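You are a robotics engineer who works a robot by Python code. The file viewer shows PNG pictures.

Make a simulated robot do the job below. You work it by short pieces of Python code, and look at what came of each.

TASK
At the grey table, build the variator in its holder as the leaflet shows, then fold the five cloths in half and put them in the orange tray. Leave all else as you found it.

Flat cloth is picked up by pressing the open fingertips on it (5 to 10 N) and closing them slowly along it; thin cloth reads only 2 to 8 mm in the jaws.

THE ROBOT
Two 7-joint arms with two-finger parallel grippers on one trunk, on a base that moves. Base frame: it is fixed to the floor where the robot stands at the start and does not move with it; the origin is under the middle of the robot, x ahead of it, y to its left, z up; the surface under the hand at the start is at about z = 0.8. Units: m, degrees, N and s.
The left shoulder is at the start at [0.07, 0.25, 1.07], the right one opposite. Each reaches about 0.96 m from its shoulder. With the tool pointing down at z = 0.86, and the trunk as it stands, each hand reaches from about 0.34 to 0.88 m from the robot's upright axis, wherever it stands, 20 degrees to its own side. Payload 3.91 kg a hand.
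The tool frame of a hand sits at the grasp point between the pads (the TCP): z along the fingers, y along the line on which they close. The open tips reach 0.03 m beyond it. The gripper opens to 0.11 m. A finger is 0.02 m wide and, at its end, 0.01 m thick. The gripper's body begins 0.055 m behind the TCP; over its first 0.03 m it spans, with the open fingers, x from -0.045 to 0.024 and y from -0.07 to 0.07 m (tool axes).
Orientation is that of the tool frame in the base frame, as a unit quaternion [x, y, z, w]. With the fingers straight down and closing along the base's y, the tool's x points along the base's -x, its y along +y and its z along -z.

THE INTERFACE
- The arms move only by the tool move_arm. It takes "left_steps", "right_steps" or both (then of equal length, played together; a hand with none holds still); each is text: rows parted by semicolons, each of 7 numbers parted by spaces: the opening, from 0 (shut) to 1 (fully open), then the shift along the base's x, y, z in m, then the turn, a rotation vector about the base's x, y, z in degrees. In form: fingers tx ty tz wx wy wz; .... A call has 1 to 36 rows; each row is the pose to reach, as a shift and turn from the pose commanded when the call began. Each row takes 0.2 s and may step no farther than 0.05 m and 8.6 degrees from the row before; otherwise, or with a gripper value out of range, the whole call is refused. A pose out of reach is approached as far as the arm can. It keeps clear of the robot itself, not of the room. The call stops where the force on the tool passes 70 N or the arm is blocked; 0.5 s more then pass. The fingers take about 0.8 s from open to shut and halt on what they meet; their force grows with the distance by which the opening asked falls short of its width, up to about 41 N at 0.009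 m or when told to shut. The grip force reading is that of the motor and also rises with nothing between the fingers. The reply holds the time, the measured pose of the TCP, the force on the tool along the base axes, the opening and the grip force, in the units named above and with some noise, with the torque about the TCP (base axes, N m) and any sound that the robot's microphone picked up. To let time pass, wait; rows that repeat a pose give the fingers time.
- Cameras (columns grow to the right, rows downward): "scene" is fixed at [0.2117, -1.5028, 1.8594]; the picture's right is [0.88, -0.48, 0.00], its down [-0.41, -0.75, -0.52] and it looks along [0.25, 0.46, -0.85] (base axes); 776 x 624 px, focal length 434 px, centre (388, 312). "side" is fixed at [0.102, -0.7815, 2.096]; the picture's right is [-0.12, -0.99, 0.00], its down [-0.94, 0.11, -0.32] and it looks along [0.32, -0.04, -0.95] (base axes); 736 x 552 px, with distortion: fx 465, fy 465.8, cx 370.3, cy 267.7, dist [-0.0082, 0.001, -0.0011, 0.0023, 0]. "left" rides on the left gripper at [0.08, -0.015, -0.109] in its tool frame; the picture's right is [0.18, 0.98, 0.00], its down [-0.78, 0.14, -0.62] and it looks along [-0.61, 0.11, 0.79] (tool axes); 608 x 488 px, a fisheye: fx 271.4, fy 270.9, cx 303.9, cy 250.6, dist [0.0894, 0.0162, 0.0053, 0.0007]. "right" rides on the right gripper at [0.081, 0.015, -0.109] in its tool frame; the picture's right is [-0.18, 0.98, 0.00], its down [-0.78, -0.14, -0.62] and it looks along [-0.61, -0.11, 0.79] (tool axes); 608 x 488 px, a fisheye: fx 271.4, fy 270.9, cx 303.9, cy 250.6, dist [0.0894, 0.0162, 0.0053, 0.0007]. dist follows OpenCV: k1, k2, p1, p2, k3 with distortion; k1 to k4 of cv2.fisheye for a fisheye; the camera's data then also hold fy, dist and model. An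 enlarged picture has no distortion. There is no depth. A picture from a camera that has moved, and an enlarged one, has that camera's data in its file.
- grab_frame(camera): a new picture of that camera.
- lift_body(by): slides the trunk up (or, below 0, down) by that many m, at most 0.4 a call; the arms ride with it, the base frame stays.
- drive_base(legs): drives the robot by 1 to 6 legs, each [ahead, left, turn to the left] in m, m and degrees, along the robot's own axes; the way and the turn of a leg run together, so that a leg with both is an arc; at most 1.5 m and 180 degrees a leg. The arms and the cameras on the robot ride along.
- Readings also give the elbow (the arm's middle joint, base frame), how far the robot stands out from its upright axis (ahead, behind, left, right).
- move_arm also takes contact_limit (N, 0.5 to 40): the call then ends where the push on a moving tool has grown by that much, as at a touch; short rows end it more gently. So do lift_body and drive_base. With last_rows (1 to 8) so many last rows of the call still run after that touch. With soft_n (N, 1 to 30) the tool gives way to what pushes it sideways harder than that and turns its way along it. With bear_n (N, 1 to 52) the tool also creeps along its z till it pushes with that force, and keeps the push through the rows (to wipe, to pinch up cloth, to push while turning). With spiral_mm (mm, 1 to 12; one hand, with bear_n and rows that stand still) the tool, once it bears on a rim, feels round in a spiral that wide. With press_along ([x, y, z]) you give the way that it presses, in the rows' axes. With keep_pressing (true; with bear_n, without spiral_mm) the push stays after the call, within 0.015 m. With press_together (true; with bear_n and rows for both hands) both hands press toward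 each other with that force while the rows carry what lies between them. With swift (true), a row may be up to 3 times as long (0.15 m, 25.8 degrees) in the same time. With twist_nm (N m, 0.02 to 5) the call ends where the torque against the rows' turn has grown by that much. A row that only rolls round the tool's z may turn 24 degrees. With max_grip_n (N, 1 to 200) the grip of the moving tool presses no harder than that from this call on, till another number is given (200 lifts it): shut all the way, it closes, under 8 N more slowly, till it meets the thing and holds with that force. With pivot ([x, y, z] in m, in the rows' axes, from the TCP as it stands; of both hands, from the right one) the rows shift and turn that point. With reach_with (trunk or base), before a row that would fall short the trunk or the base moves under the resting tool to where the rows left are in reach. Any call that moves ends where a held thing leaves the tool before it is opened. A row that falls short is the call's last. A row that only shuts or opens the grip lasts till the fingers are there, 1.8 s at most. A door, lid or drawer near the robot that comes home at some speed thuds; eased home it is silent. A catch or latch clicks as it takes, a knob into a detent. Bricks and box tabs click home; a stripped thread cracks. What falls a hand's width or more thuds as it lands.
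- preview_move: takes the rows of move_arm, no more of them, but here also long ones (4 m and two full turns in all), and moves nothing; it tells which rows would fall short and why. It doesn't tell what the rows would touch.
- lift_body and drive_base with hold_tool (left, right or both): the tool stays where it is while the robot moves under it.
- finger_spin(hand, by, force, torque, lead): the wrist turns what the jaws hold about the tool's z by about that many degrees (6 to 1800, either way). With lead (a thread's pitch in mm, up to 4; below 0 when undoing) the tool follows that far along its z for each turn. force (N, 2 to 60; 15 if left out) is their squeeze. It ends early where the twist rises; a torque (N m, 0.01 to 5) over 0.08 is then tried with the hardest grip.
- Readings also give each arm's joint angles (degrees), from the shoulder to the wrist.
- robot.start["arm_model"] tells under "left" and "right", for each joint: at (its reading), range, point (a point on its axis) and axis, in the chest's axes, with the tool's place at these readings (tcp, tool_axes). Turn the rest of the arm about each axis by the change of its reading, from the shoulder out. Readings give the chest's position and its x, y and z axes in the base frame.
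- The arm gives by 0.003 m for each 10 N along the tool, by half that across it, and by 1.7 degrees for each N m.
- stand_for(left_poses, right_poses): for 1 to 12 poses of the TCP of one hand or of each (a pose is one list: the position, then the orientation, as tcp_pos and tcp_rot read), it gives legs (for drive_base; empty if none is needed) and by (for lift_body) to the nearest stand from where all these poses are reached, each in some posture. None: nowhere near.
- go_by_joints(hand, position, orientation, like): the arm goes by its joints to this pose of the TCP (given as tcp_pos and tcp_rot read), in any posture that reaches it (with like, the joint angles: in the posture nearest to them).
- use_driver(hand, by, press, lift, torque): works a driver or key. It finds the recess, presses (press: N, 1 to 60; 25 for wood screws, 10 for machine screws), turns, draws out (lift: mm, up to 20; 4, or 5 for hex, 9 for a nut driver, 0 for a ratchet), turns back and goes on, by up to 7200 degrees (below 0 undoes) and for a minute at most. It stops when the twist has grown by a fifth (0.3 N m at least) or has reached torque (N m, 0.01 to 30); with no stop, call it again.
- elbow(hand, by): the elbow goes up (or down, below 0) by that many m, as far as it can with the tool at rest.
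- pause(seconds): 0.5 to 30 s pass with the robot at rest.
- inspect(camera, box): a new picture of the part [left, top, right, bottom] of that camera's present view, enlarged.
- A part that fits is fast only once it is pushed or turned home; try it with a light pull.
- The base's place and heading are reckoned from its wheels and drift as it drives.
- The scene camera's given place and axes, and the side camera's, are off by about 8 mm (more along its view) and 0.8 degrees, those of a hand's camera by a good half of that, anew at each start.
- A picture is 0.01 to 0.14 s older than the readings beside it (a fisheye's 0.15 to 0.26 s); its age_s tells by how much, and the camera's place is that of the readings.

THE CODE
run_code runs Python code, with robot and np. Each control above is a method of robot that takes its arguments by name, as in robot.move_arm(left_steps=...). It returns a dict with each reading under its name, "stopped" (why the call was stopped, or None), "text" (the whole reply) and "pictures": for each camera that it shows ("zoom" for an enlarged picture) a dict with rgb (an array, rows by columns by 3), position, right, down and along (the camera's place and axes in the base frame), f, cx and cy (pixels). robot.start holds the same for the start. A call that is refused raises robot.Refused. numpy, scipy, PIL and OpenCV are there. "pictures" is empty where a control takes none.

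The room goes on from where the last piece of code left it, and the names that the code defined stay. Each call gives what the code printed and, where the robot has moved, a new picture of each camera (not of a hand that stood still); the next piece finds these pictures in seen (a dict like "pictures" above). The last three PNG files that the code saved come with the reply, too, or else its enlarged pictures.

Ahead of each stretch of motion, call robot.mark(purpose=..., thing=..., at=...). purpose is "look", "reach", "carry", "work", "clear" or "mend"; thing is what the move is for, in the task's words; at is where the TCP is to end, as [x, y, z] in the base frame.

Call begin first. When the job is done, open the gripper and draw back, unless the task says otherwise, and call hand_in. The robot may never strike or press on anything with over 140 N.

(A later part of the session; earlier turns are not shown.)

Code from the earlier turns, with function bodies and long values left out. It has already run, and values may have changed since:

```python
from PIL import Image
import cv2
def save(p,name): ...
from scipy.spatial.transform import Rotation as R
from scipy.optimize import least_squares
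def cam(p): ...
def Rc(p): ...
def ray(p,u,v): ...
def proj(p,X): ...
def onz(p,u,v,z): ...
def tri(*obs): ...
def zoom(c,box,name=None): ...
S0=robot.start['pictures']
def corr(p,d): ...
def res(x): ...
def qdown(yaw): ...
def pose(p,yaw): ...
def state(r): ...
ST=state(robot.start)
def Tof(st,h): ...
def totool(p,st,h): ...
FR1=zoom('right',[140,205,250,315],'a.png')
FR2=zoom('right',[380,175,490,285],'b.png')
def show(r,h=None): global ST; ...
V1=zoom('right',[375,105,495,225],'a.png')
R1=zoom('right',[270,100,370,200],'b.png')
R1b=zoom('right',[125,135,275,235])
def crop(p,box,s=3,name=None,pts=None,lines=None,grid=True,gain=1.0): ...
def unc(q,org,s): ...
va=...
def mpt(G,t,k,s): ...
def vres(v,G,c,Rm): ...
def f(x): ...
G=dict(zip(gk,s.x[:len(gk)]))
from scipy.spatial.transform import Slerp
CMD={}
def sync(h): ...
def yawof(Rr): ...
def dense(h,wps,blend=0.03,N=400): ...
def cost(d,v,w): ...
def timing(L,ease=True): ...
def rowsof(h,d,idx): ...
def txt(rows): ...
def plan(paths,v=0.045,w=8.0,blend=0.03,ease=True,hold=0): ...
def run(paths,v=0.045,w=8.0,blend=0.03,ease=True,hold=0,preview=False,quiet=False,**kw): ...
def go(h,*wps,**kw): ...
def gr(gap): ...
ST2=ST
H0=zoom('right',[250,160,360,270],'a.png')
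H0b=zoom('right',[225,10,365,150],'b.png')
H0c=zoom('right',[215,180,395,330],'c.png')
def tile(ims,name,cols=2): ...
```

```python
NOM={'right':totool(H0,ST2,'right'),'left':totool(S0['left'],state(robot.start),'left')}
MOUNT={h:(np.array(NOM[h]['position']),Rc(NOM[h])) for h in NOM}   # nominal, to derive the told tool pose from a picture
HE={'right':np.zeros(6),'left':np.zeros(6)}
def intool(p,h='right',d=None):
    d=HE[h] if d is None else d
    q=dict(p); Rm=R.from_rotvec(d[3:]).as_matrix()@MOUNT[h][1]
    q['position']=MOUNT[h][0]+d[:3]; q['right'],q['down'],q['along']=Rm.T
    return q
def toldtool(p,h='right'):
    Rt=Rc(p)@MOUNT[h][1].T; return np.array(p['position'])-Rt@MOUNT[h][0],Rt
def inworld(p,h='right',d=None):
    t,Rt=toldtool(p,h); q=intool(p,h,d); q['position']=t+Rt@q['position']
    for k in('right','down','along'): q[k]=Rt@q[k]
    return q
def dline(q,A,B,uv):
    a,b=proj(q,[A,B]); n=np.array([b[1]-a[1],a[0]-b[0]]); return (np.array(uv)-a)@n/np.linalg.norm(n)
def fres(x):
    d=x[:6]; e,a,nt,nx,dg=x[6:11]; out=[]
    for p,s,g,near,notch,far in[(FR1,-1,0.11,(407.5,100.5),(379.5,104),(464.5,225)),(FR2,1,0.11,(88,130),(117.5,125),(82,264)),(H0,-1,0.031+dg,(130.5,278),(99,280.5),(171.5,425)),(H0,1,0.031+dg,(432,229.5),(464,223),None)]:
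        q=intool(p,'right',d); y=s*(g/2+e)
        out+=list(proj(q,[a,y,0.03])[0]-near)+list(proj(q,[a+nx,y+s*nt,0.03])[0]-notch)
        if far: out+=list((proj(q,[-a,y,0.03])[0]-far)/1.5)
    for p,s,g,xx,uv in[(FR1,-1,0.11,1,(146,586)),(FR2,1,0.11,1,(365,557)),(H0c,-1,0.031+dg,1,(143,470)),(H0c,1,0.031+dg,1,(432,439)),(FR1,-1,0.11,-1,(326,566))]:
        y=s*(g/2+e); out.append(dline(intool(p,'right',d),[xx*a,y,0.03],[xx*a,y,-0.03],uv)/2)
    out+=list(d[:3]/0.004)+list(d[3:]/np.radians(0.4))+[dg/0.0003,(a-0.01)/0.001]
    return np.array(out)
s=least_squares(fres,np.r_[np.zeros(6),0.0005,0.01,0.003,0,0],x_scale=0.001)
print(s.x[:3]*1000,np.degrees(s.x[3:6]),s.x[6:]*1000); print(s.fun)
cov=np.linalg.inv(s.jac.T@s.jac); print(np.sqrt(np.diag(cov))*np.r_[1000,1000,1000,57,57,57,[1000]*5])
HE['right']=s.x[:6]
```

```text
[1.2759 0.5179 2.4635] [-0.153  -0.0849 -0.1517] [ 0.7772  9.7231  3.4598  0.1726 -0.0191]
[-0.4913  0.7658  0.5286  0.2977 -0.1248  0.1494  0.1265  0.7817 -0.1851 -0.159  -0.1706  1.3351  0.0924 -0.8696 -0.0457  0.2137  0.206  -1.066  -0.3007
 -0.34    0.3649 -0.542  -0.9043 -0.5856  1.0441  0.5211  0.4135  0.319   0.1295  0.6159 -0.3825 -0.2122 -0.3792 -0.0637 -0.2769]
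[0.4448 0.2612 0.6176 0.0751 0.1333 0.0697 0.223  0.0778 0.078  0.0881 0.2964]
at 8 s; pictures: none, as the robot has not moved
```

```python
from scipy import ndimage as ndi
def redblobs(p,minarea=800):
    im=cv2.GaussianBlur(np.asarray(p['rgb']).astype(np.float32),(0,0),0.8)
    sc_=(im[...,0]-im[...,1])/(im[...,0]+im[...,1]+8)
    m=(sc_>0.29)&(im[...,0]>40)&(im[...,2]>0.55*im[...,1])
    m=ndi.binary_opening(m,iterations=1); lab,n=ndi.label(m); out=[]
    for i in range(1,n+1):
        mm=(lab==i)
        if mm.sum()<minarea: continue
        c=max(cv2.findContours(mm.astype(np.uint8),cv2.RETR_EXTERNAL,cv2.CHAIN_APPROX_NONE)[0],key=len)
        hull=cv2.convexHull(c); m2=np.zeros(m.shape,np.uint8); cv2.fillConvexPoly(m2,hull,1)
        c=cv2.findContours(m2,cv2.RETR_EXTERNAL,cv2.CHAIN_APPROX_NONE)[0][0][:,0].astype(float)
        out.append(c[::max(1,len(c)//80)])
    return out
ang=np.linspace(0,2*np.pi,72,endpoint=False)
def rollerpts(c,yaw,Rr,L,ch=0.001):
    ax=np.array([-np.sin(np.radians(yaw)),np.cos(np.radians(yaw)),0]); e1=np.array([ax[1],-ax[0],0]); e2=np.array([0,0,1.])
    ring=np.outer(np.cos(ang),e1)+np.outer(np.sin(ang),e2)
    return np.vstack([c+ring*r_+ax*l for r_,l in[(Rr,L/2-ch),(Rr,-L/2+ch),(Rr-ch,L/2),(Rr-ch,-L/2)]])
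from scipy.spatial import ConvexHull
def hulld(uv,pts):
    eq=ConvexHull(uv).equations; return (pts@eq[:,:2].T+eq[:,2]).max(1)+0.5
def hullline(uv):
    v=ConvexHull(uv).vertices; return uv[np.r_[v,v[0]]]
views=[]
for p in(R1,H0,H0b,R1b):
    q=inworld(p)
    for c in redblobs(p,300):
        X=onz(q,*c.mean(0),0.818); i=int(round((-1.2237-X[1])/0.05))
        if 0<=i<6 and abs(X[0]-0.463)<0.03 and c.min()>2 and c.max()<605: views.append((q,c,i,p is R1 or p is R1b)); print(i,X,len(c))
def f(x):
    out=[]; 
    for q,c,i,first in views:
        cc=np.r_[x[8+2*i:10+2*i],x[0]]+(x[5:8] if first else 0)
        out+=list(hulld(proj(q,rollerpts(cc,x[1],x[2],x[3],x[4])),c))
    out+=list(x[5:8]/0.0002)
    return np.array(out)
x0=np.r_[0.818,95,0.0095,0.015,0.001,0,0,0,np.ravel([[0.453+0.0046*i,-1.2237-0.05*i] for i in range(6)])]
s=least_squares(f,x0,loss='soft_l1',x_scale=np.r_[0.001,1,[0.001]*18]); print(s.x[:8]*1000); RP=s.x[8:].reshape(6,2); print(RP,np.linalg.norm(np.diff(RP,axis=0),axis=1),np.sqrt(np.mean(s.fun**2)))
x=s.x
crop(H0,[200,60,440,300],3,'a.png',gain=1.5,lines=[hullline(proj(inworld(H0),rollerpts(np.r_[RP[0],x[0]],x[1],x[2],x[3],x[4])))]);
print(toldtool(H0)[0],CMD['right'][0])
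```

```text
0 [ 0.4512 -1.2222  0.818 ] 83
1 [ 0.4556 -1.2719  0.818 ] 105
0 [ 0.4495 -1.2215  0.818 ] 84
2 [ 0.4584 -1.3224  0.818 ] 85
1 [ 0.454  -1.2719  0.818 ] 90
2 [ 0.46   -1.3217  0.818 ] 96
3 [ 0.4646 -1.3714  0.818 ] 92
4 [ 0.469 -1.421  0.818] 90
5 [ 0.4735 -1.4718  0.818 ] 88
[  821.6628 95198.9411     9.8135    14.882      1.1353     0.8918     0.4975     0.044 ]
[[ 0.4493 -1.2231]
 [ 0.4537 -1.2722]
 [ 0.458  -1.3212]
 [ 0.4625 -1.3702]
 [ 0.4669 -1.4192]
 [ 0.4713 -1.4693]] [0.0493 0.0492 0.0492 0.0491 0.0503] 0.6441335214015171
[ 0.4519 -1.2226  0.8864] [ 0.453  -1.2237  0.885 ]
at 8 s; pictures: a.png
```

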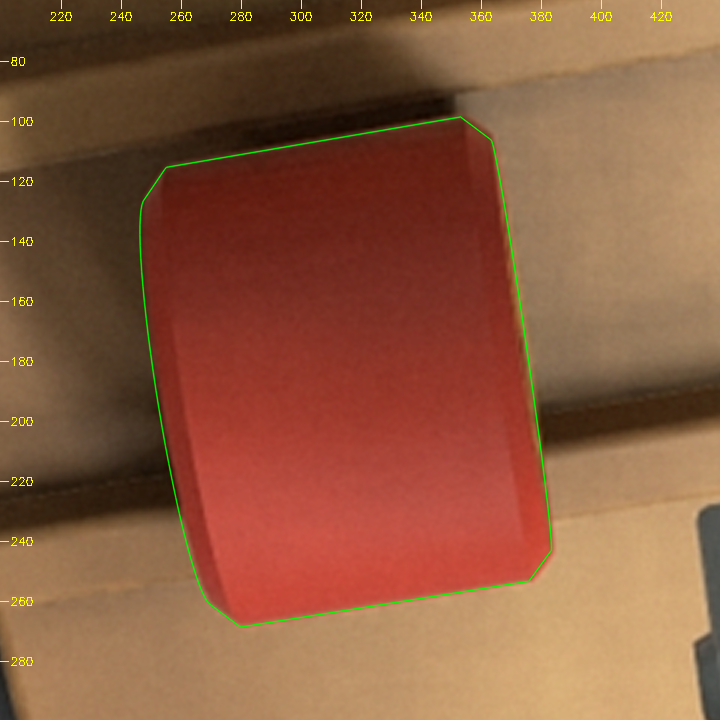

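```python
def fitroller(p,guess,yaw=95.2,name=None):
    q=inworld(p); g=proj(q,guess)[0]
    c=min(redblobs(p),key=lambda c:np.linalg.norm(c.mean(0)-g))
    def f(x): return np.r_[hulld(proj(q,rollerpts(x[:3],x[3],0.01,0.0151,0.0011)),c),(x[2]-guess[2])/0.0003]
    s=least_squares(f,np.r_[guess,yaw],loss='soft_l1',x_scale=[.001,.001,.001,1])
    if name:
        m=c.mean(0).astype(int); crop(p,[m[0]-120,m[1]-120,m[0]+120,m[1]+120],2.5,name,gain=1.5,lines=[hullline(proj(q,rollerpts(s.x[:3],s.x[3],0.01,0.0151,0.0011)))])
    print('roller',s.x,'rms %.2f'%np.sqrt(np.mean(s.fun**2)))
    return s.x
x=fitroller(H0,np.array([0.4493,-1.222,0.8187]))
tgt=np.r_[x[:2],x[2]+0.0305]
robot.mark(purpose='reach',thing='first roller',at=list(tgt))
r=go('right',(tgt+[0,0,-0.0005],95.2,gr(0.026)),v=0.02)
H=zoom('right',[250,160,360,270],'a.png'); print('told',toldtool(H)[0],'target',tgt)
x=fitroller(H,x[:3]); t,Rt=toldtool(H); print('in tool',Rt.T@(x[:3]-t))
```

```text
roller [ 0.4494 -1.2215  0.8185 95.2113] rms 0.46
right pos [ 0.4479 -1.2202  0.8498] yaw 95.1 tilt 0.2 F [0.  0.1 0.1] gap 0.0251 grip 0.1 elbow [ 0.1061 -1.3421  1.1288] J [ 20.3  99.6 -31.3 117.8  93.1 -76.1 -72. ]
t 9.7 stopped None base [0.0388, -0.6986, -0.4] chest [0.0446, -0.6973, 1.0697]
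    ["right joints allow a turn about the tool's z of: [240.0, -100.0]"]
told [ 0.4479 -1.2202  0.8499] target [ 0.4494 -1.2215  0.849 ]
roller [ 0.4505 -1.2207  0.817  94.2715] rms 1.35
in tool [ 0.0009 -0.0026  0.0329]
at 10 s; pictures: scene, right, side, a.png
```

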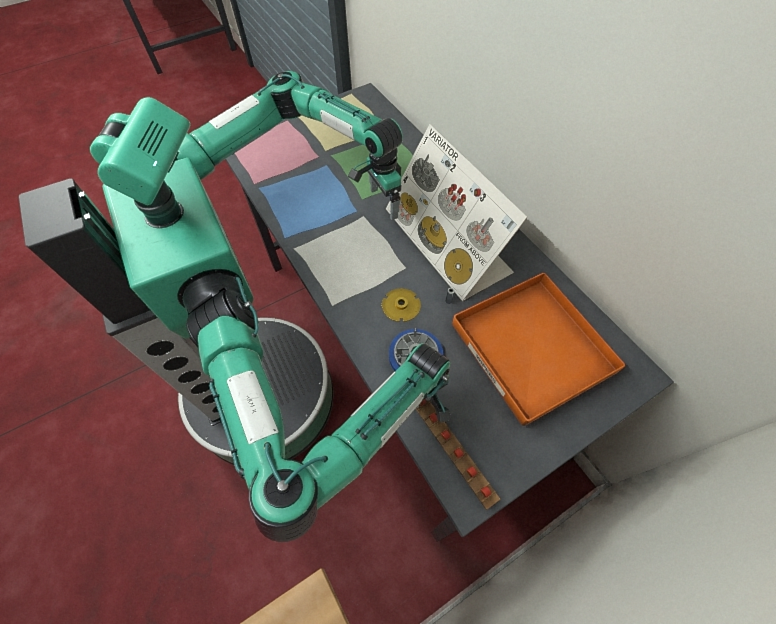

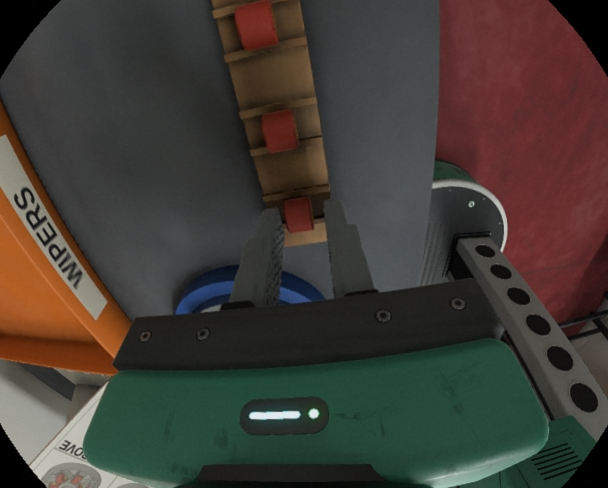

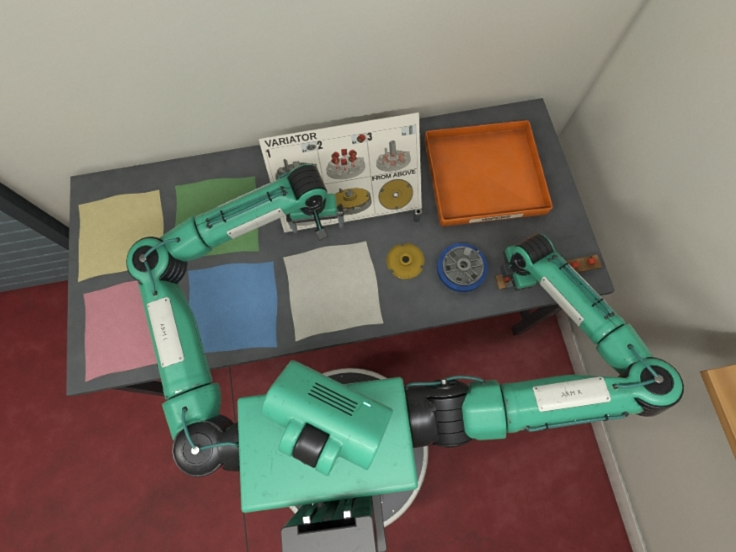

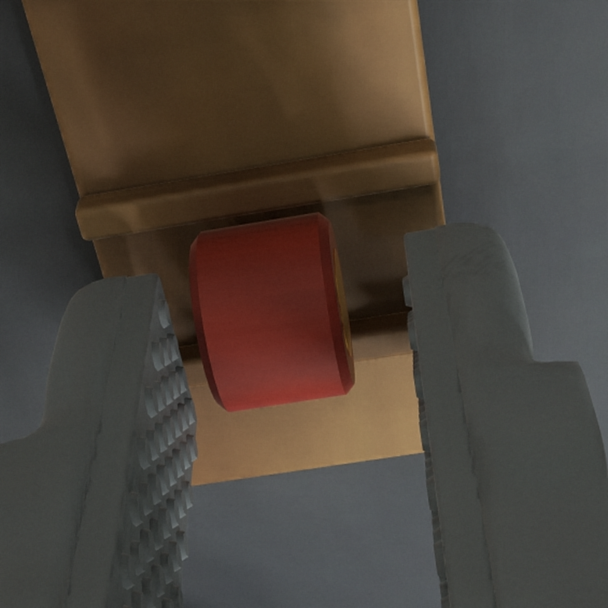

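```python
def redblobs(p,minarea=800):
    im=cv2.GaussianBlur(np.asarray(p['rgb']).astype(np.float32),(0,0),0.8)
    sc_=(im[...,0]-im[...,1])/(im[...,0]+im[...,1]+6)
    m=(sc_>0.28)&(im[...,0]>30)
    m=ndi.binary_opening(m,iterations=2); lab,n=ndi.label(m); out=[]
    for i in range(1,n+1):
        mm=(lab==i)
        if mm.sum()<minarea: continue
        c=max(cv2.findContours(mm.astype(np.uint8),cv2.RETR_EXTERNAL,cv2.CHAIN_APPROX_NONE)[0],key=len)
        hull=cv2.convexHull(c); m2=np.zeros(m.shape,np.uint8); cv2.fillConvexPoly(m2,hull,1)
        c=cv2.findContours(m2,cv2.RETR_EXTERNAL,cv2.CHAIN_APPROX_NONE)[0][0][:,0].astype(float)
        out.append(c[::max(1,len(c)//80)])
    return out
x=fitroller(H,np.array([0.4494,-1.2215,0.8182])); print('in tool',Rt.T@(x[:3]-t))
robot.mark(purpose='reach',thing='first roller',at=[0.4498,-1.2212,0.8485])
p=CMD['right'][0]+np.array([0.0019,-0.0009,-0.0013])
r=go('right',(p,None,gr(0.022)),(p,None,0.0),ease=False,hold=1,max_grip_n=20)
H=zoom('right',[250,160,360,270],'a.png'); t,Rt=toldtool(H); print('told',t)
x=fitroller(H,x[:3],name='b.png'); print('in tool',Rt.T@(x[:3]-t))
```

```text
roller [ 0.4505 -1.221   0.8174 94.3664] rms 1.24
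in tool [ 0.0011 -0.0025  0.0325]
right pos [ 0.4496 -1.2207  0.8485] yaw 95.1 tilt 0.3 F [ 0.2 -0.7  0.8] gap 0.0143 grip 12.1 elbow [ 0.107 -1.342  1.127] J [ 20.2  99.4 -31.3 117.7  92.7 -75.9 -71.9]
t 10.6 stopped None base [0.0388, -0.6986, -0.4] chest [0.0445, -0.6973, 1.0697]
    ["right joints allow a turn about the tool's z of: [240.0, -100.0]"]
told [ 0.4495 -1.2207  0.8486]
roller [ 0.4505 -1.2203  0.8158 91.8844] rms 2.48
in tool [-0.0002 -0.0009  0.0328]
at 11 s; pictures: scene, right, side, a.png, b.png
```

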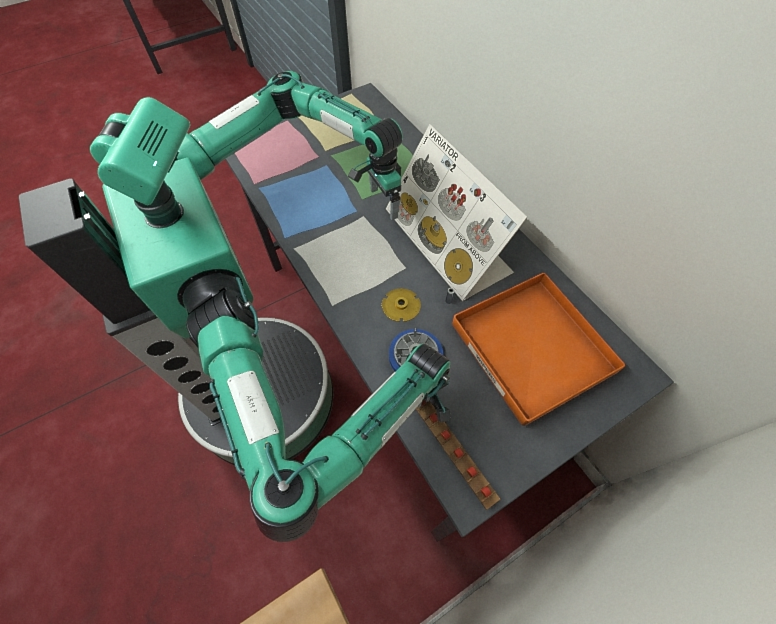

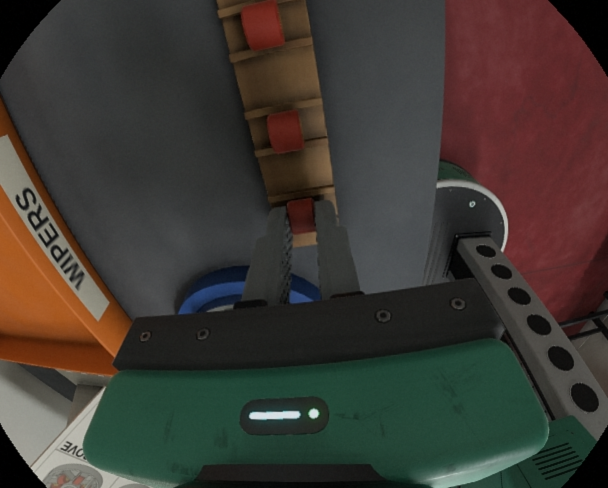

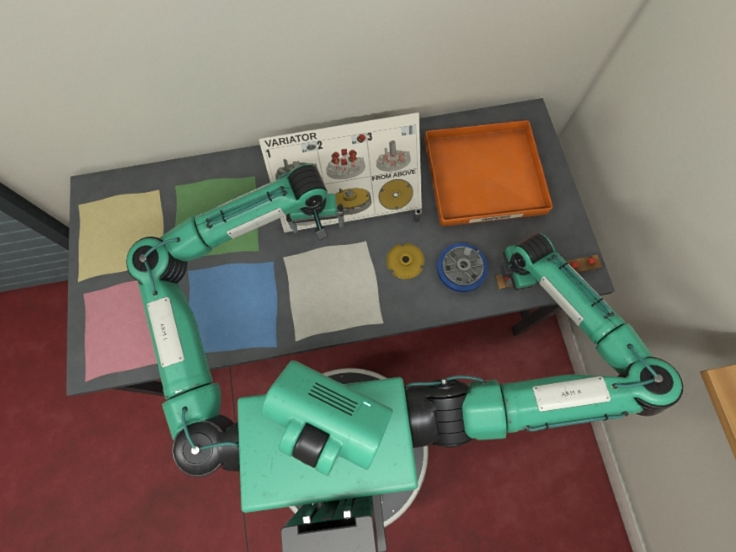

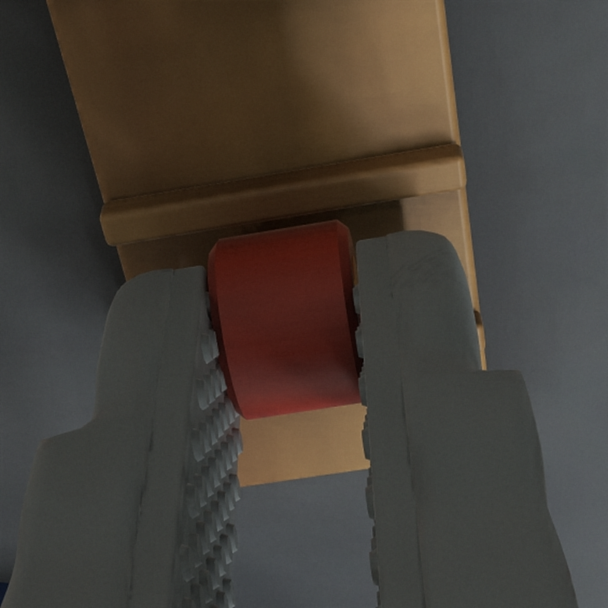

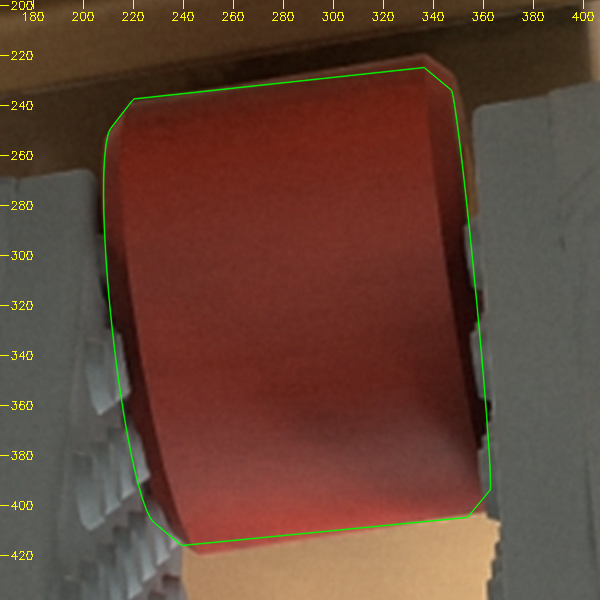

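```python
va['p']=inworld(V1)
def f(y): return np.r_[vres(va,G,y[:3],R.from_euler('z',y[3]).as_matrix())]
s=least_squares(f,np.r_[0.505,-1.1,0.84,np.radians(33.8)],loss='soft_l1',x_scale=0.01); HC=s.x[:3].copy(); HTH=np.degrees(s.x[3]); print(HC,HTH)
def slot(k,rho=0.0315,c=None,th=None):
    c=HC if c is None else c; th=HTH if th is None else th
    a=np.radians(th+60*k); return c+np.array([rho*np.cos(a),rho*np.sin(a),G['zf']+0.01])
ERR=np.array([-0.0015,0.0013,0.0014])
tg=slot(1); hov=np.r_[tg[:2],0.897]
robot.mark(purpose='carry',thing='first roller',at=list(tg+[0,0,0.0305]))
p=CMD['right'][0]
r=go('right',([p[0],p[1],0.915],None,None),([hov[0]-ERR[0],hov[1]-ERR[1],0.915],HTH+60,None),(hov-ERR,None,None),v=0.04,blend=[0.035,0.012])
H=zoom('right',[215,75,405,265],'a.png'); print(toldtool(H)[0],hov)
```

```text
[ 0.5044 -1.1006  0.8371] 33.968977828996294
right pos [ 0.5027 -1.0695  0.897 ] yaw 94.0 tilt 0.2 F [0.2 0.  0.1] gap 0.0141 grip 19.2 elbow [ 0.2419 -1.3139  0.9849] J [  52.    68.8  -42.1  122.2   85.1 -106.6  -47. ]
t 12.6 stopped None base [0.0388, -0.6986, -0.4] chest [0.045, -0.6972, 1.0694]
    ["right joints allow a turn about the tool's z of: [220.0, -120.0]"]
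[ 0.5027 -1.0695  0.8971] [ 0.5022 -1.0692  0.897 ]
at 13 s; pictures: scene, right, side, a.png
```

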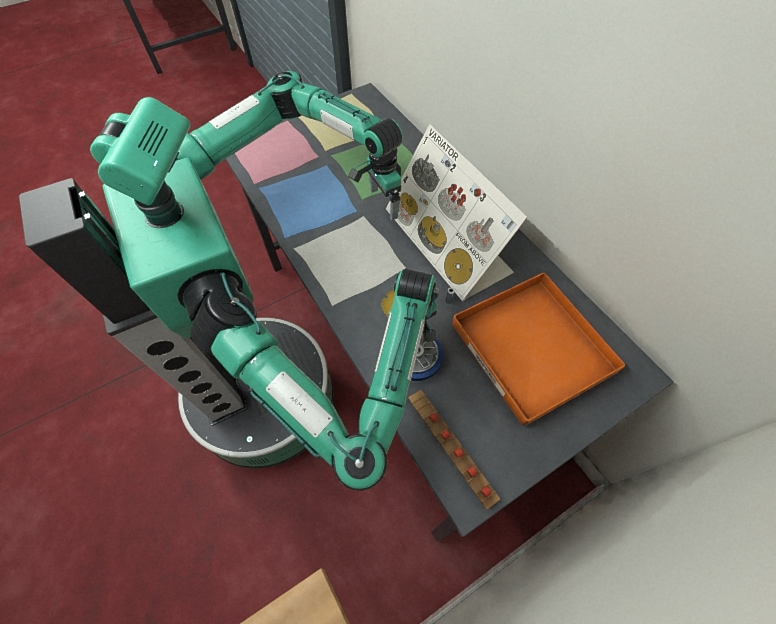

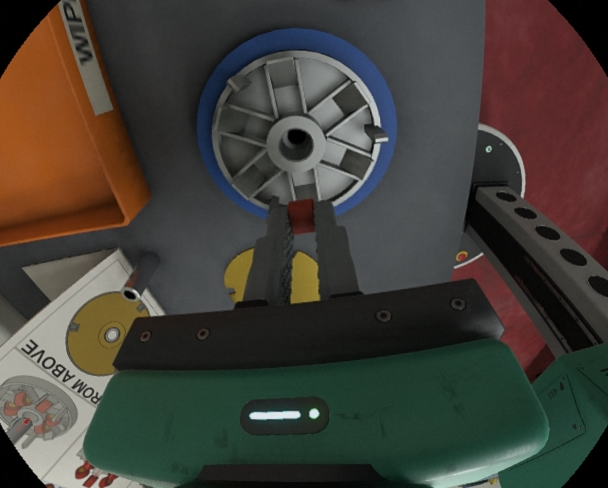

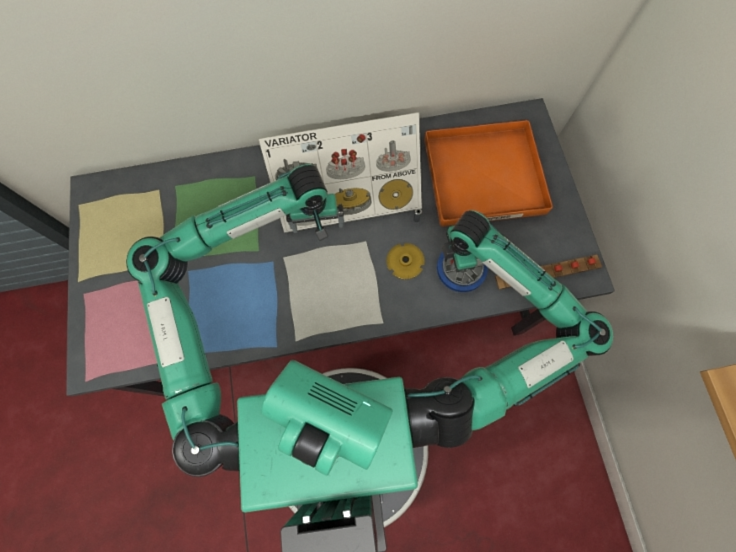

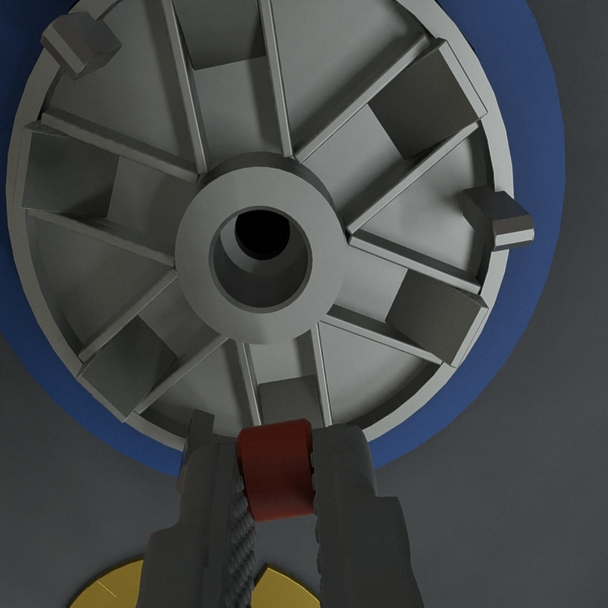

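```python
G.update(wi=0.0085,wo=0.0105)
def hedges(G):
    E=[]  # (point, tangent, weight)
    for rad,z,n,wt in[(G['Rh'],0,48,1.5),(G['Rb'],0,32,1.5),(G['Ro'],G['zr'],120,1),(G['Ri'],G['zr'],100,0.7)]:
        for a in np.linspace(0,2*np.pi,n,endpoint=False): E.append(([rad*np.cos(a),rad*np.sin(a),z],[-np.sin(a),np.cos(a),0],wt))
    for k in range(6):
        a=np.radians(60*k); e=np.array([np.cos(a),np.sin(a),0]); t=np.array([-e[1],e[0],0])
        for s_ in(1,-1):
            for tau in(G['wi'],G['wo']):
                for rho in np.linspace(0.023,0.049 if tau==G['wo'] else 0.043,8): E.append((e*rho+s_*tau*t+[0,0,G['zw']],e,1))
        for tau in np.linspace(-0.005,0.005,5): E.append((e*G['rrb']+tau*t+[0,0,G['zf']],t,1))
    return np.array([e[0] for e in E],float),np.array([e[1] for e in E],float),np.array([e[2] for e in E])
def handmask(p,gap,h='right',held=None):
    q=intool(p,h); m=np.zeros(p['rgb'].shape[:2],np.uint8)
    def add(pts): cv2.fillConvexPoly(m,cv2.convexHull(np.clip(proj(q,pts),-5000,5000).astype(np.int32)),1)
    for s_ in(1,-1):
        add([[x,s_*y,z] for x in(-.011,.011) for y in(gap/2-.001,gap/2+.012) for z in(.031,-.05)])
        add([[x,s_*y,z] for x in(-.011,.011) for y in(gap/2-.001,gap/2+.018) for z in(.006,-.05)])
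    add([[x,y,z] for x in(-.04,.025) for y in(-.07,.07) for z in(-.05,-.06)])
    if held is not None: add(held)
    return m
def edgesearch(p,q,X,T,rng,mask):
    im=p.get('_g')
    if im is None: im=p['_g']=cv2.GaussianBlur(np.sqrt(np.asarray(p['rgb']).astype(np.float32)),(0,0),0.8)
    uv=proj(q,X); t=proj(q,X+T*1e-3)-uv; t/=np.linalg.norm(t,axis=1)[:,None]; n=np.c_[-t[:,1],t[:,0]]
    s_=np.arange(-rng-1,rng+1.01,0.5); prof=0
    for o in(-2,-1,0,1,2):
        S=(uv[:,None]+s_[None,:,None]*n[:,None]+o*t[:,None]).astype(np.float32); prof=prof+cv2.remap(im,S[...,0],S[...,1],cv2.INTER_LINEAR,borderMode=cv2.BORDER_REPLICATE)/5
    g=np.linalg.norm(prof[:,4:]-prof[:,:-4],axis=2); ss=s_[2:-2]
    loc=np.zeros_like(g,bool); loc[:,1:-1]=(g[:,1:-1]>=g[:,2:])&(g[:,1:-1]>=g[:,:-2])
    sc_=np.where(loc,np.minimum(g,1.5)*np.exp(-0.5*(ss/(0.6*rng))**2),0); j=sc_.argmax(1); i=np.arange(len(j))
    jj=np.clip(j,1,g.shape[1]-2); a,b,c=g[i,jj-1],g[i,jj],g[i,jj+1]; off=ss[jj]+0.25*np.clip((a-c)/(a-2*b+c-1e-9),-1,1)
    hh,ww=mask.shape; ok=(sc_[i,j]>0.2)&(uv[:,0]>4)&(uv[:,0]<ww-5)&(uv[:,1]>4)&(uv[:,1]<hh-5)
    ok&=mask[np.clip(uv[:,1].astype(int),0,hh-1),np.clip(uv[:,0].astype(int),0,ww-1)]==0
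    return uv+off[:,None]*n,n,ok
def place(X,y): 
    Rm=R.from_rotvec(np.radians([y[4],y[5],0])).as_matrix()@R.from_euler('z',y[3],degrees=True).as_matrix(); return X@Rm.T+y[:3],Rm
def edgefit(p,model,y0,mask,rngs=(14,10,6,4,3,2.5),name=None,h='right',zs=0.004,tilt=0.15,coarse=0.006,yaws=5):
    q=inworld(p,h); X,T,W=model; y=np.array(y0,float); y00=y.copy()
    if coarse:
        im=cv2.GaussianBlur(np.sqrt(np.asarray(p['rgb']).astype(np.float32)),(0,0),1.5)
        gx=cv2.Sobel(im,cv2.CV_32F,1,0)/8; gy=cv2.Sobel(im,cv2.CV_32F,0,1)/8; best=(-1,None); hh,ww=mask.shape
        for dz in(-0.002,0,0.002):
          for dx in np.arange(-coarse,coarse+1e-6,0.0005):
            for dy in np.arange(-coarse,coarse+1e-6,0.0005):
                yy=y00+[dx,dy,dz,0,0,0]; Xw,Rm=place(X,yy); uv=proj(q,Xw); t=proj(q,Xw+T@Rm.T*1e-3)-uv; t/=np.linalg.norm(t,axis=1)[:,None]
                iu=np.clip(uv[:,0].round().astype(int),0,ww-1); iv=np.clip(uv[:,1].round().astype(int),0,hh-1)
                v=np.minimum(np.linalg.norm(gx[iv,iu]*-t[:,1:]+gy[iv,iu]*t[:,:1],axis=1),0.3)*(mask[iv,iu]==0)*W*(iu>0)*(iu<ww-1)*(iv>0)*(iv<hh-1)
                if v.sum()>best[0]: best=(v.sum(),yy)
        y=best[1]; rngs=rngs[2:]
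    for rng in rngs:
        Xw,Rm=place(X,y); m,n,ok=edgesearch(p,q,Xw,T@Rm.T,rng,mask)
        def f(y): return np.r_[(((proj(q,place(X[ok],y)[0])-m[ok])*n[ok]).sum(1))*W[ok],(y[2]-y00[2])/zs,(y[4:]-y00[4:])/tilt*3,(y[3]-y00[3])/yaws]
        s=least_squares(f,y,loss='cauchy',f_scale=max(0.7,rng/4),x_scale=[.001,.001,.001,1,1,1]); y=s.x
    print('fit',y,'n',ok.sum(),'med %.2f'%np.median(np.abs(s.fun)))
    if name:
        o=np.clip(np.asarray(p['rgb']).astype(np.float32)*1.5,0,255).astype(np.uint8); o=cv2.resize(o,None,fx=1.6,fy=1.6,interpolation=cv2.INTER_CUBIC)
        for u,k in zip(proj(q,place(X,y)[0]),ok):
            c=np.round(((u+0.5)*1.6-0.5)*16).astype(int); cv2.circle(o,(int(c[0]),int(c[1])),16,(0,255,0) if k else (255,0,255),-1,cv2.LINE_AA,4)
        Image.fromarray(o).save(name)
    return y
HELD=rollerpts(np.array([0,0,0.0305]),0,0.011,0.017)
HA=zoom('right',[195,35,405,245]); 
yA=edgefit(HA,hedges(G),np.r_[HC,HTH,0,0],handmask(HA,0.014,held=HELD),name='a.png')
yB=edgefit(H,hedges(G),np.r_[HC,HTH,0,0],handmask(H,0.014,held=HELD))
HB=zoom('right',[250,130,360,240],'b.png')
```

```text
fit [ 0.5037 -1.1026  0.8299 33.6268  0.3534 -0.218 ] n 457 med 0.36
fit [ 0.5037 -1.1025  0.8299 33.5562  0.4447 -0.2521] n 414 med 0.41
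at 13 s; pictures: a.png, b.png
```

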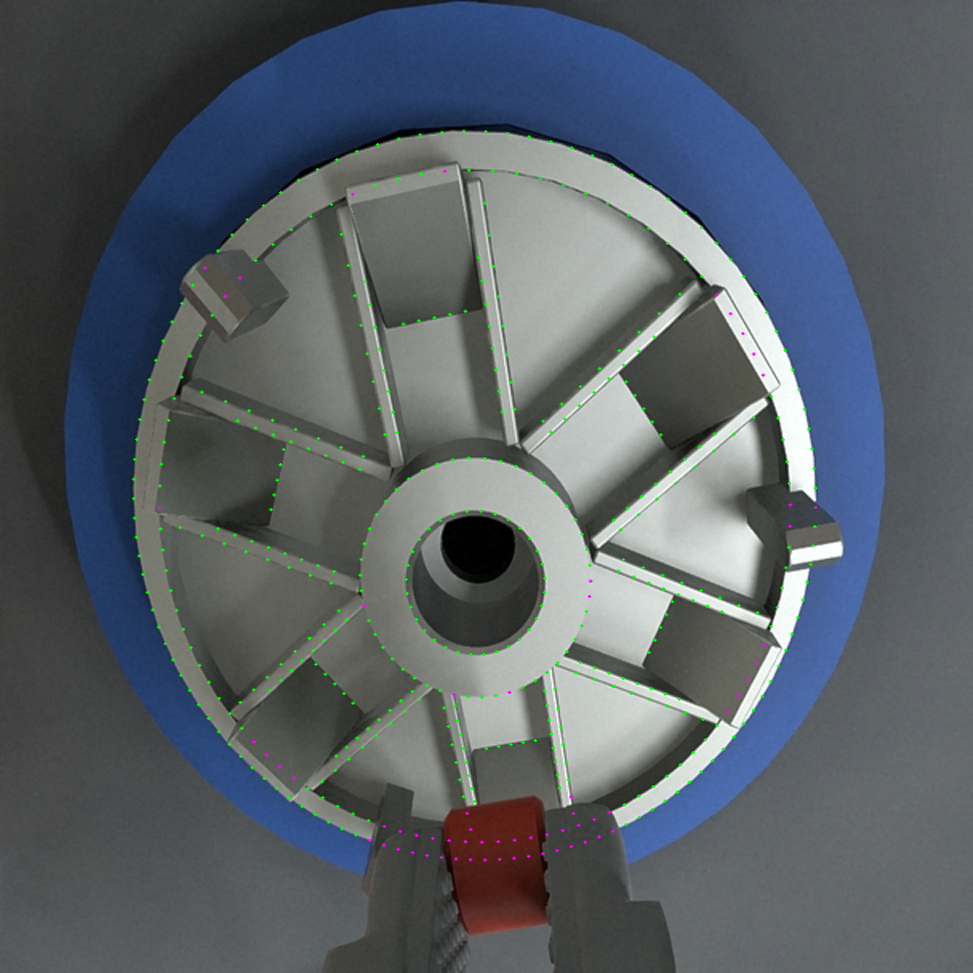

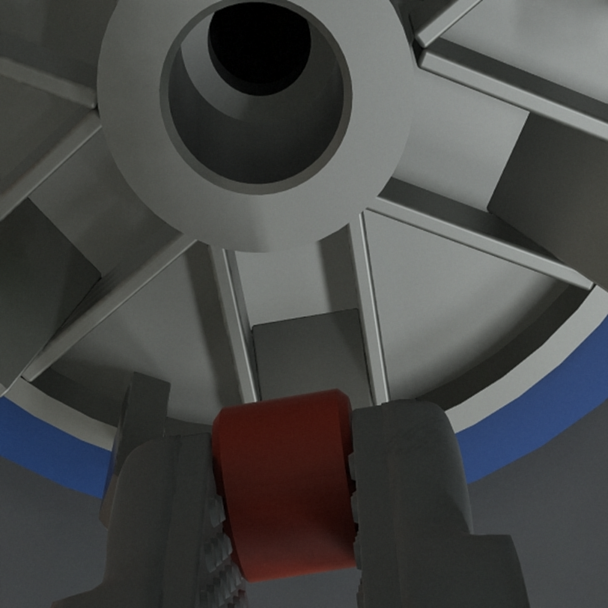

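```python
HC=yA[:3].copy(); HTH=yA[3]
def rel(h,target,p):
    """command that brings the told pose (from picture p) to target"""
    return CMD[h][0]+(np.array(target)-toldtool(p,h)[0])
tg=slot(1); print(tg)
r=go('right',(rel('right',np.r_[tg[:2],0.8695],HA),HTH+60,None),v=0.015)
HA2=zoom('right',[185,35,415,265]); print(toldtool(HA2)[0])
y2=edgefit(HA2,hedges(G),np.r_[HC,HTH,0,0],handmask(HA2,0.014,held=HELD),name='a.png',coarse=0.002)
HB=zoom('right',[255,155,345,245],'b.png')
t,Rt=toldtool(HA2); print('slot in tool',Rt.T@(slot(1,c=y2[:3],th=y2[3])-t))
```

```text
[ 0.5017 -1.0711  0.8224]
right pos [ 0.5016 -1.0709  0.8693] yaw 93.5 tilt 0.3 F [ 0.1 -0.1 -0.1] gap 0.0141 grip 19.5 elbow [ 0.2331 -1.316   0.981 ] J [  48.6   69.7  -43.2  122.6   82.2 -102.8  -47.4]
t 13.8 stopped None base [0.0388, -0.6986, -0.4] chest [0.045, -0.697, 1.0695]
    ["right joints allow a turn about the tool's z of: [220.0, -120.0]"]
[ 0.5016 -1.0709  0.8694]
fit [ 0.5032 -1.1024  0.8349 33.6477  0.0186 -0.0146] n 415 med 0.40
slot in tool [0.0001 0.0006 0.0421]
at 14 s; pictures: scene, right, side, a.png, b.png
```

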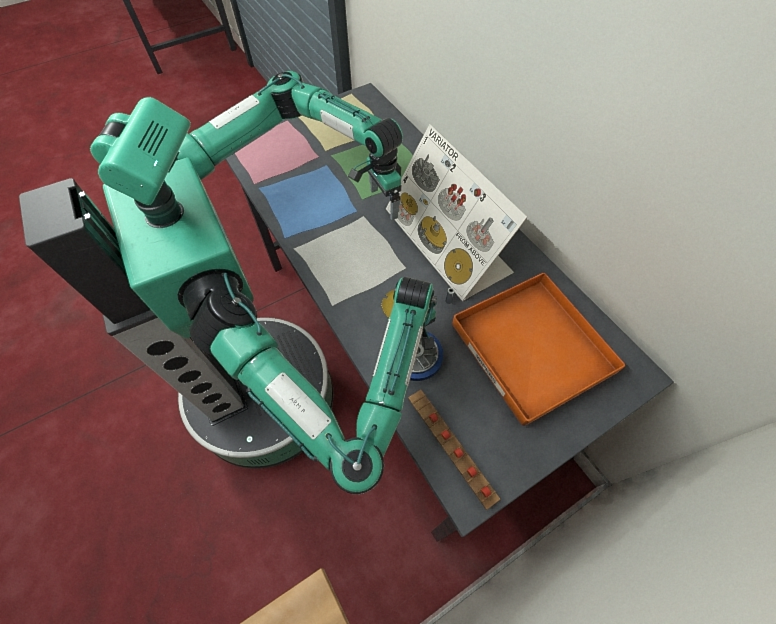

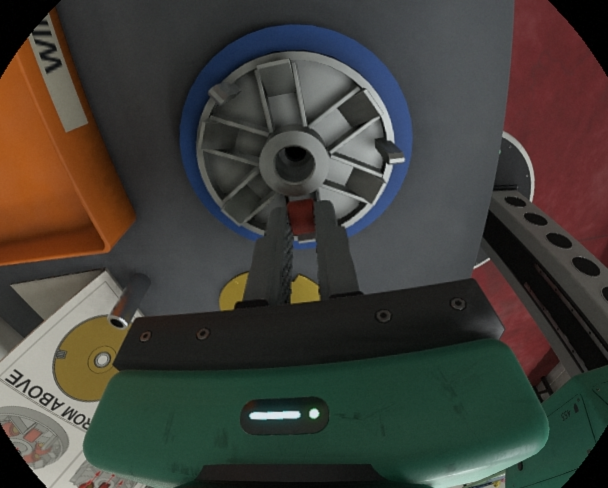

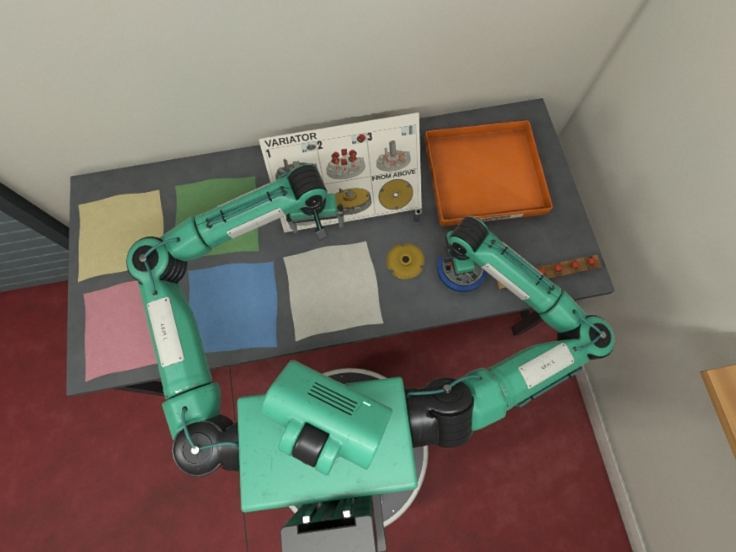

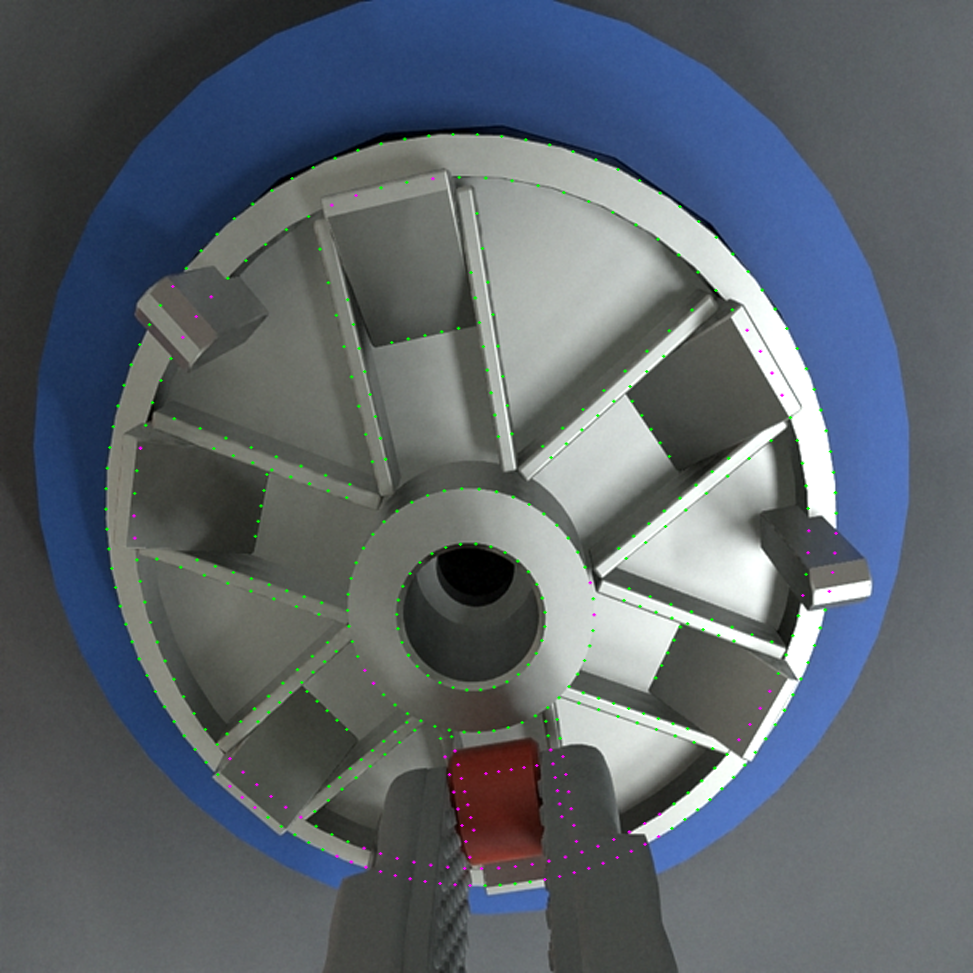

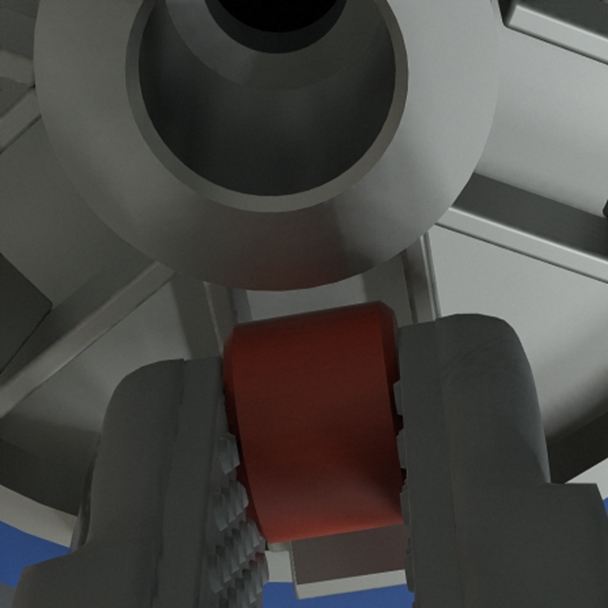

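```python
import time
time.sleep(0.4)
HA2=zoom('right',[185,35,415,265]); print(toldtool(HA2)[0])
y2=edgefit(HA2,hedges(G),y2,handmask(HA2,0.014,held=HELD),coarse=0.002)
HB=zoom('right',[255,155,345,245])
t,Rt=toldtool(HA2); print('slot in tool',Rt.T@(slot(1,c=y2[:3],th=y2[3])-t))
q=intool(HB)
crop(HB,[150,200,480,600],2.2,'a.png',gain=1.6,lines=[hullline(proj(q,rollerpts(np.array([0.0003,0,0.0305]),0,0.01,0.0151,0.0011)))]);
```

```text
[ 0.5016 -1.0709  0.8694]
fit [ 0.5032 -1.1024  0.8349 33.6489  0.0346 -0.0266] n 414 med 0.39
slot in tool [0.0001 0.0006 0.0421]
at 14 s; pictures: a.png
```

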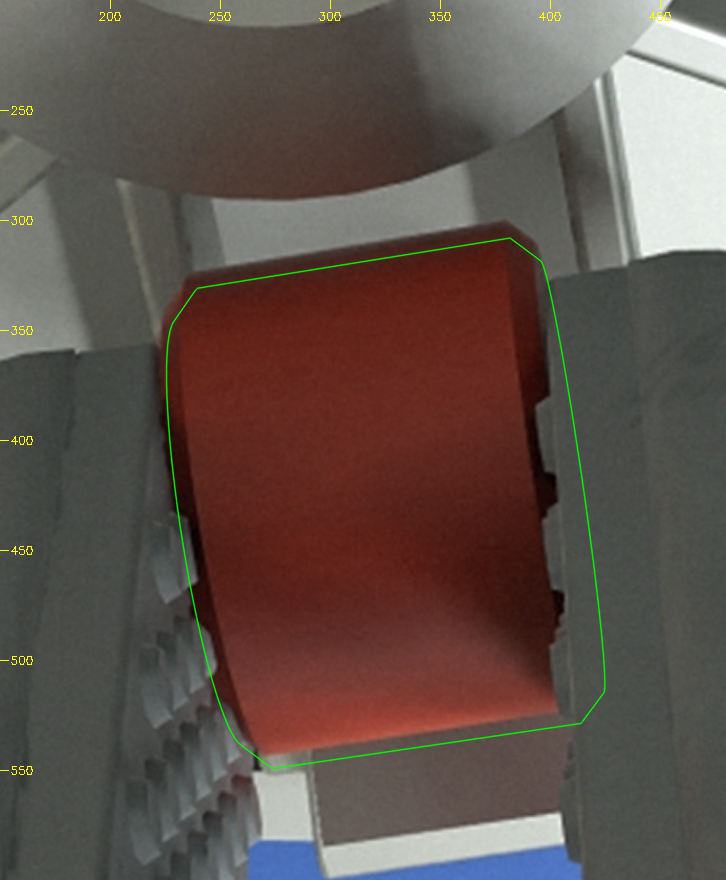

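```python
def run(paths,v=0.045,w=8.0,blend=0.03,ease=True,hold=0,preview=False,**kw):
    rows,end=plan(paths,v,w,blend,ease,hold); args={h+'_steps':txt(x) for h,x in rows.items()}
    if preview:
        r=robot.preview_move(**args); print(len(list(rows.values())[0]),'rows;',r['text']); return r
    r=robot.move_arm(**args,**kw)
    show(r,list(paths)[0] if len(paths)==1 else None)
    for h in paths:
        t,Rm=Tof(ST,h); Rr=R.from_matrix(Rm)
        CMD[h]=[t.copy(),end[h][1] if np.degrees((Rr*end[h][1].inv()).magnitude())<0.8 else Rr,end[h][2]]
    return r
CMD['right'][0]=toldtool(HA2)[0]
HC=y2[:3].copy(); HTH=y2[3]
inhand=np.array([0.0008,-0.0002,0.031])
tg=slot(1,0.031)-Rt@inhand+[0,0,0.0005]; print(tg)
r=go('right',(np.r_[tg[:2],0.8675],None,None),(tg,None,None),v=0.004,blend=0.001,contact_limit=4)
time.sleep(0.35)
HA3=zoom('right',[175,35,425,285]); HB=zoom('right',[255,155,345,245],'b.png')
y3=edgefit(HA3,hedges(G),y2,handmask(HA3,0.014,held=HELD),coarse=0.001)
t,Rt=toldtool(HA3); print('slot in tool',Rt.T@(slot(1,0.031,c=y3[:3],th=y3[3])-t))
```

```text
[ 0.5009 -1.0707  0.8589]
right pos [ 0.5004 -1.0703  0.8599] yaw 93.6 tilt 0.4 F [-0.1  1.4  3.3] gap 0.0141 grip 20.0 elbow [ 0.2302 -1.317   0.9791] J [  47.5   69.9  -43.6  122.7   81.2 -101.6  -47.5]
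t 15.1 stopped None base [0.0388, -0.6986, -0.4] chest [0.0448, -0.6969, 1.0695]
    ["right joints allow a turn about the tool's z of: [220.0, -120.0]"]
fit [ 0.5033 -1.1021  0.8374 33.6888  0.062  -0.0397] n 396 med 0.39
slot in tool [ 0.001  -0.0007  0.0302]
at 15 s; pictures: scene, right, side, b.png
```

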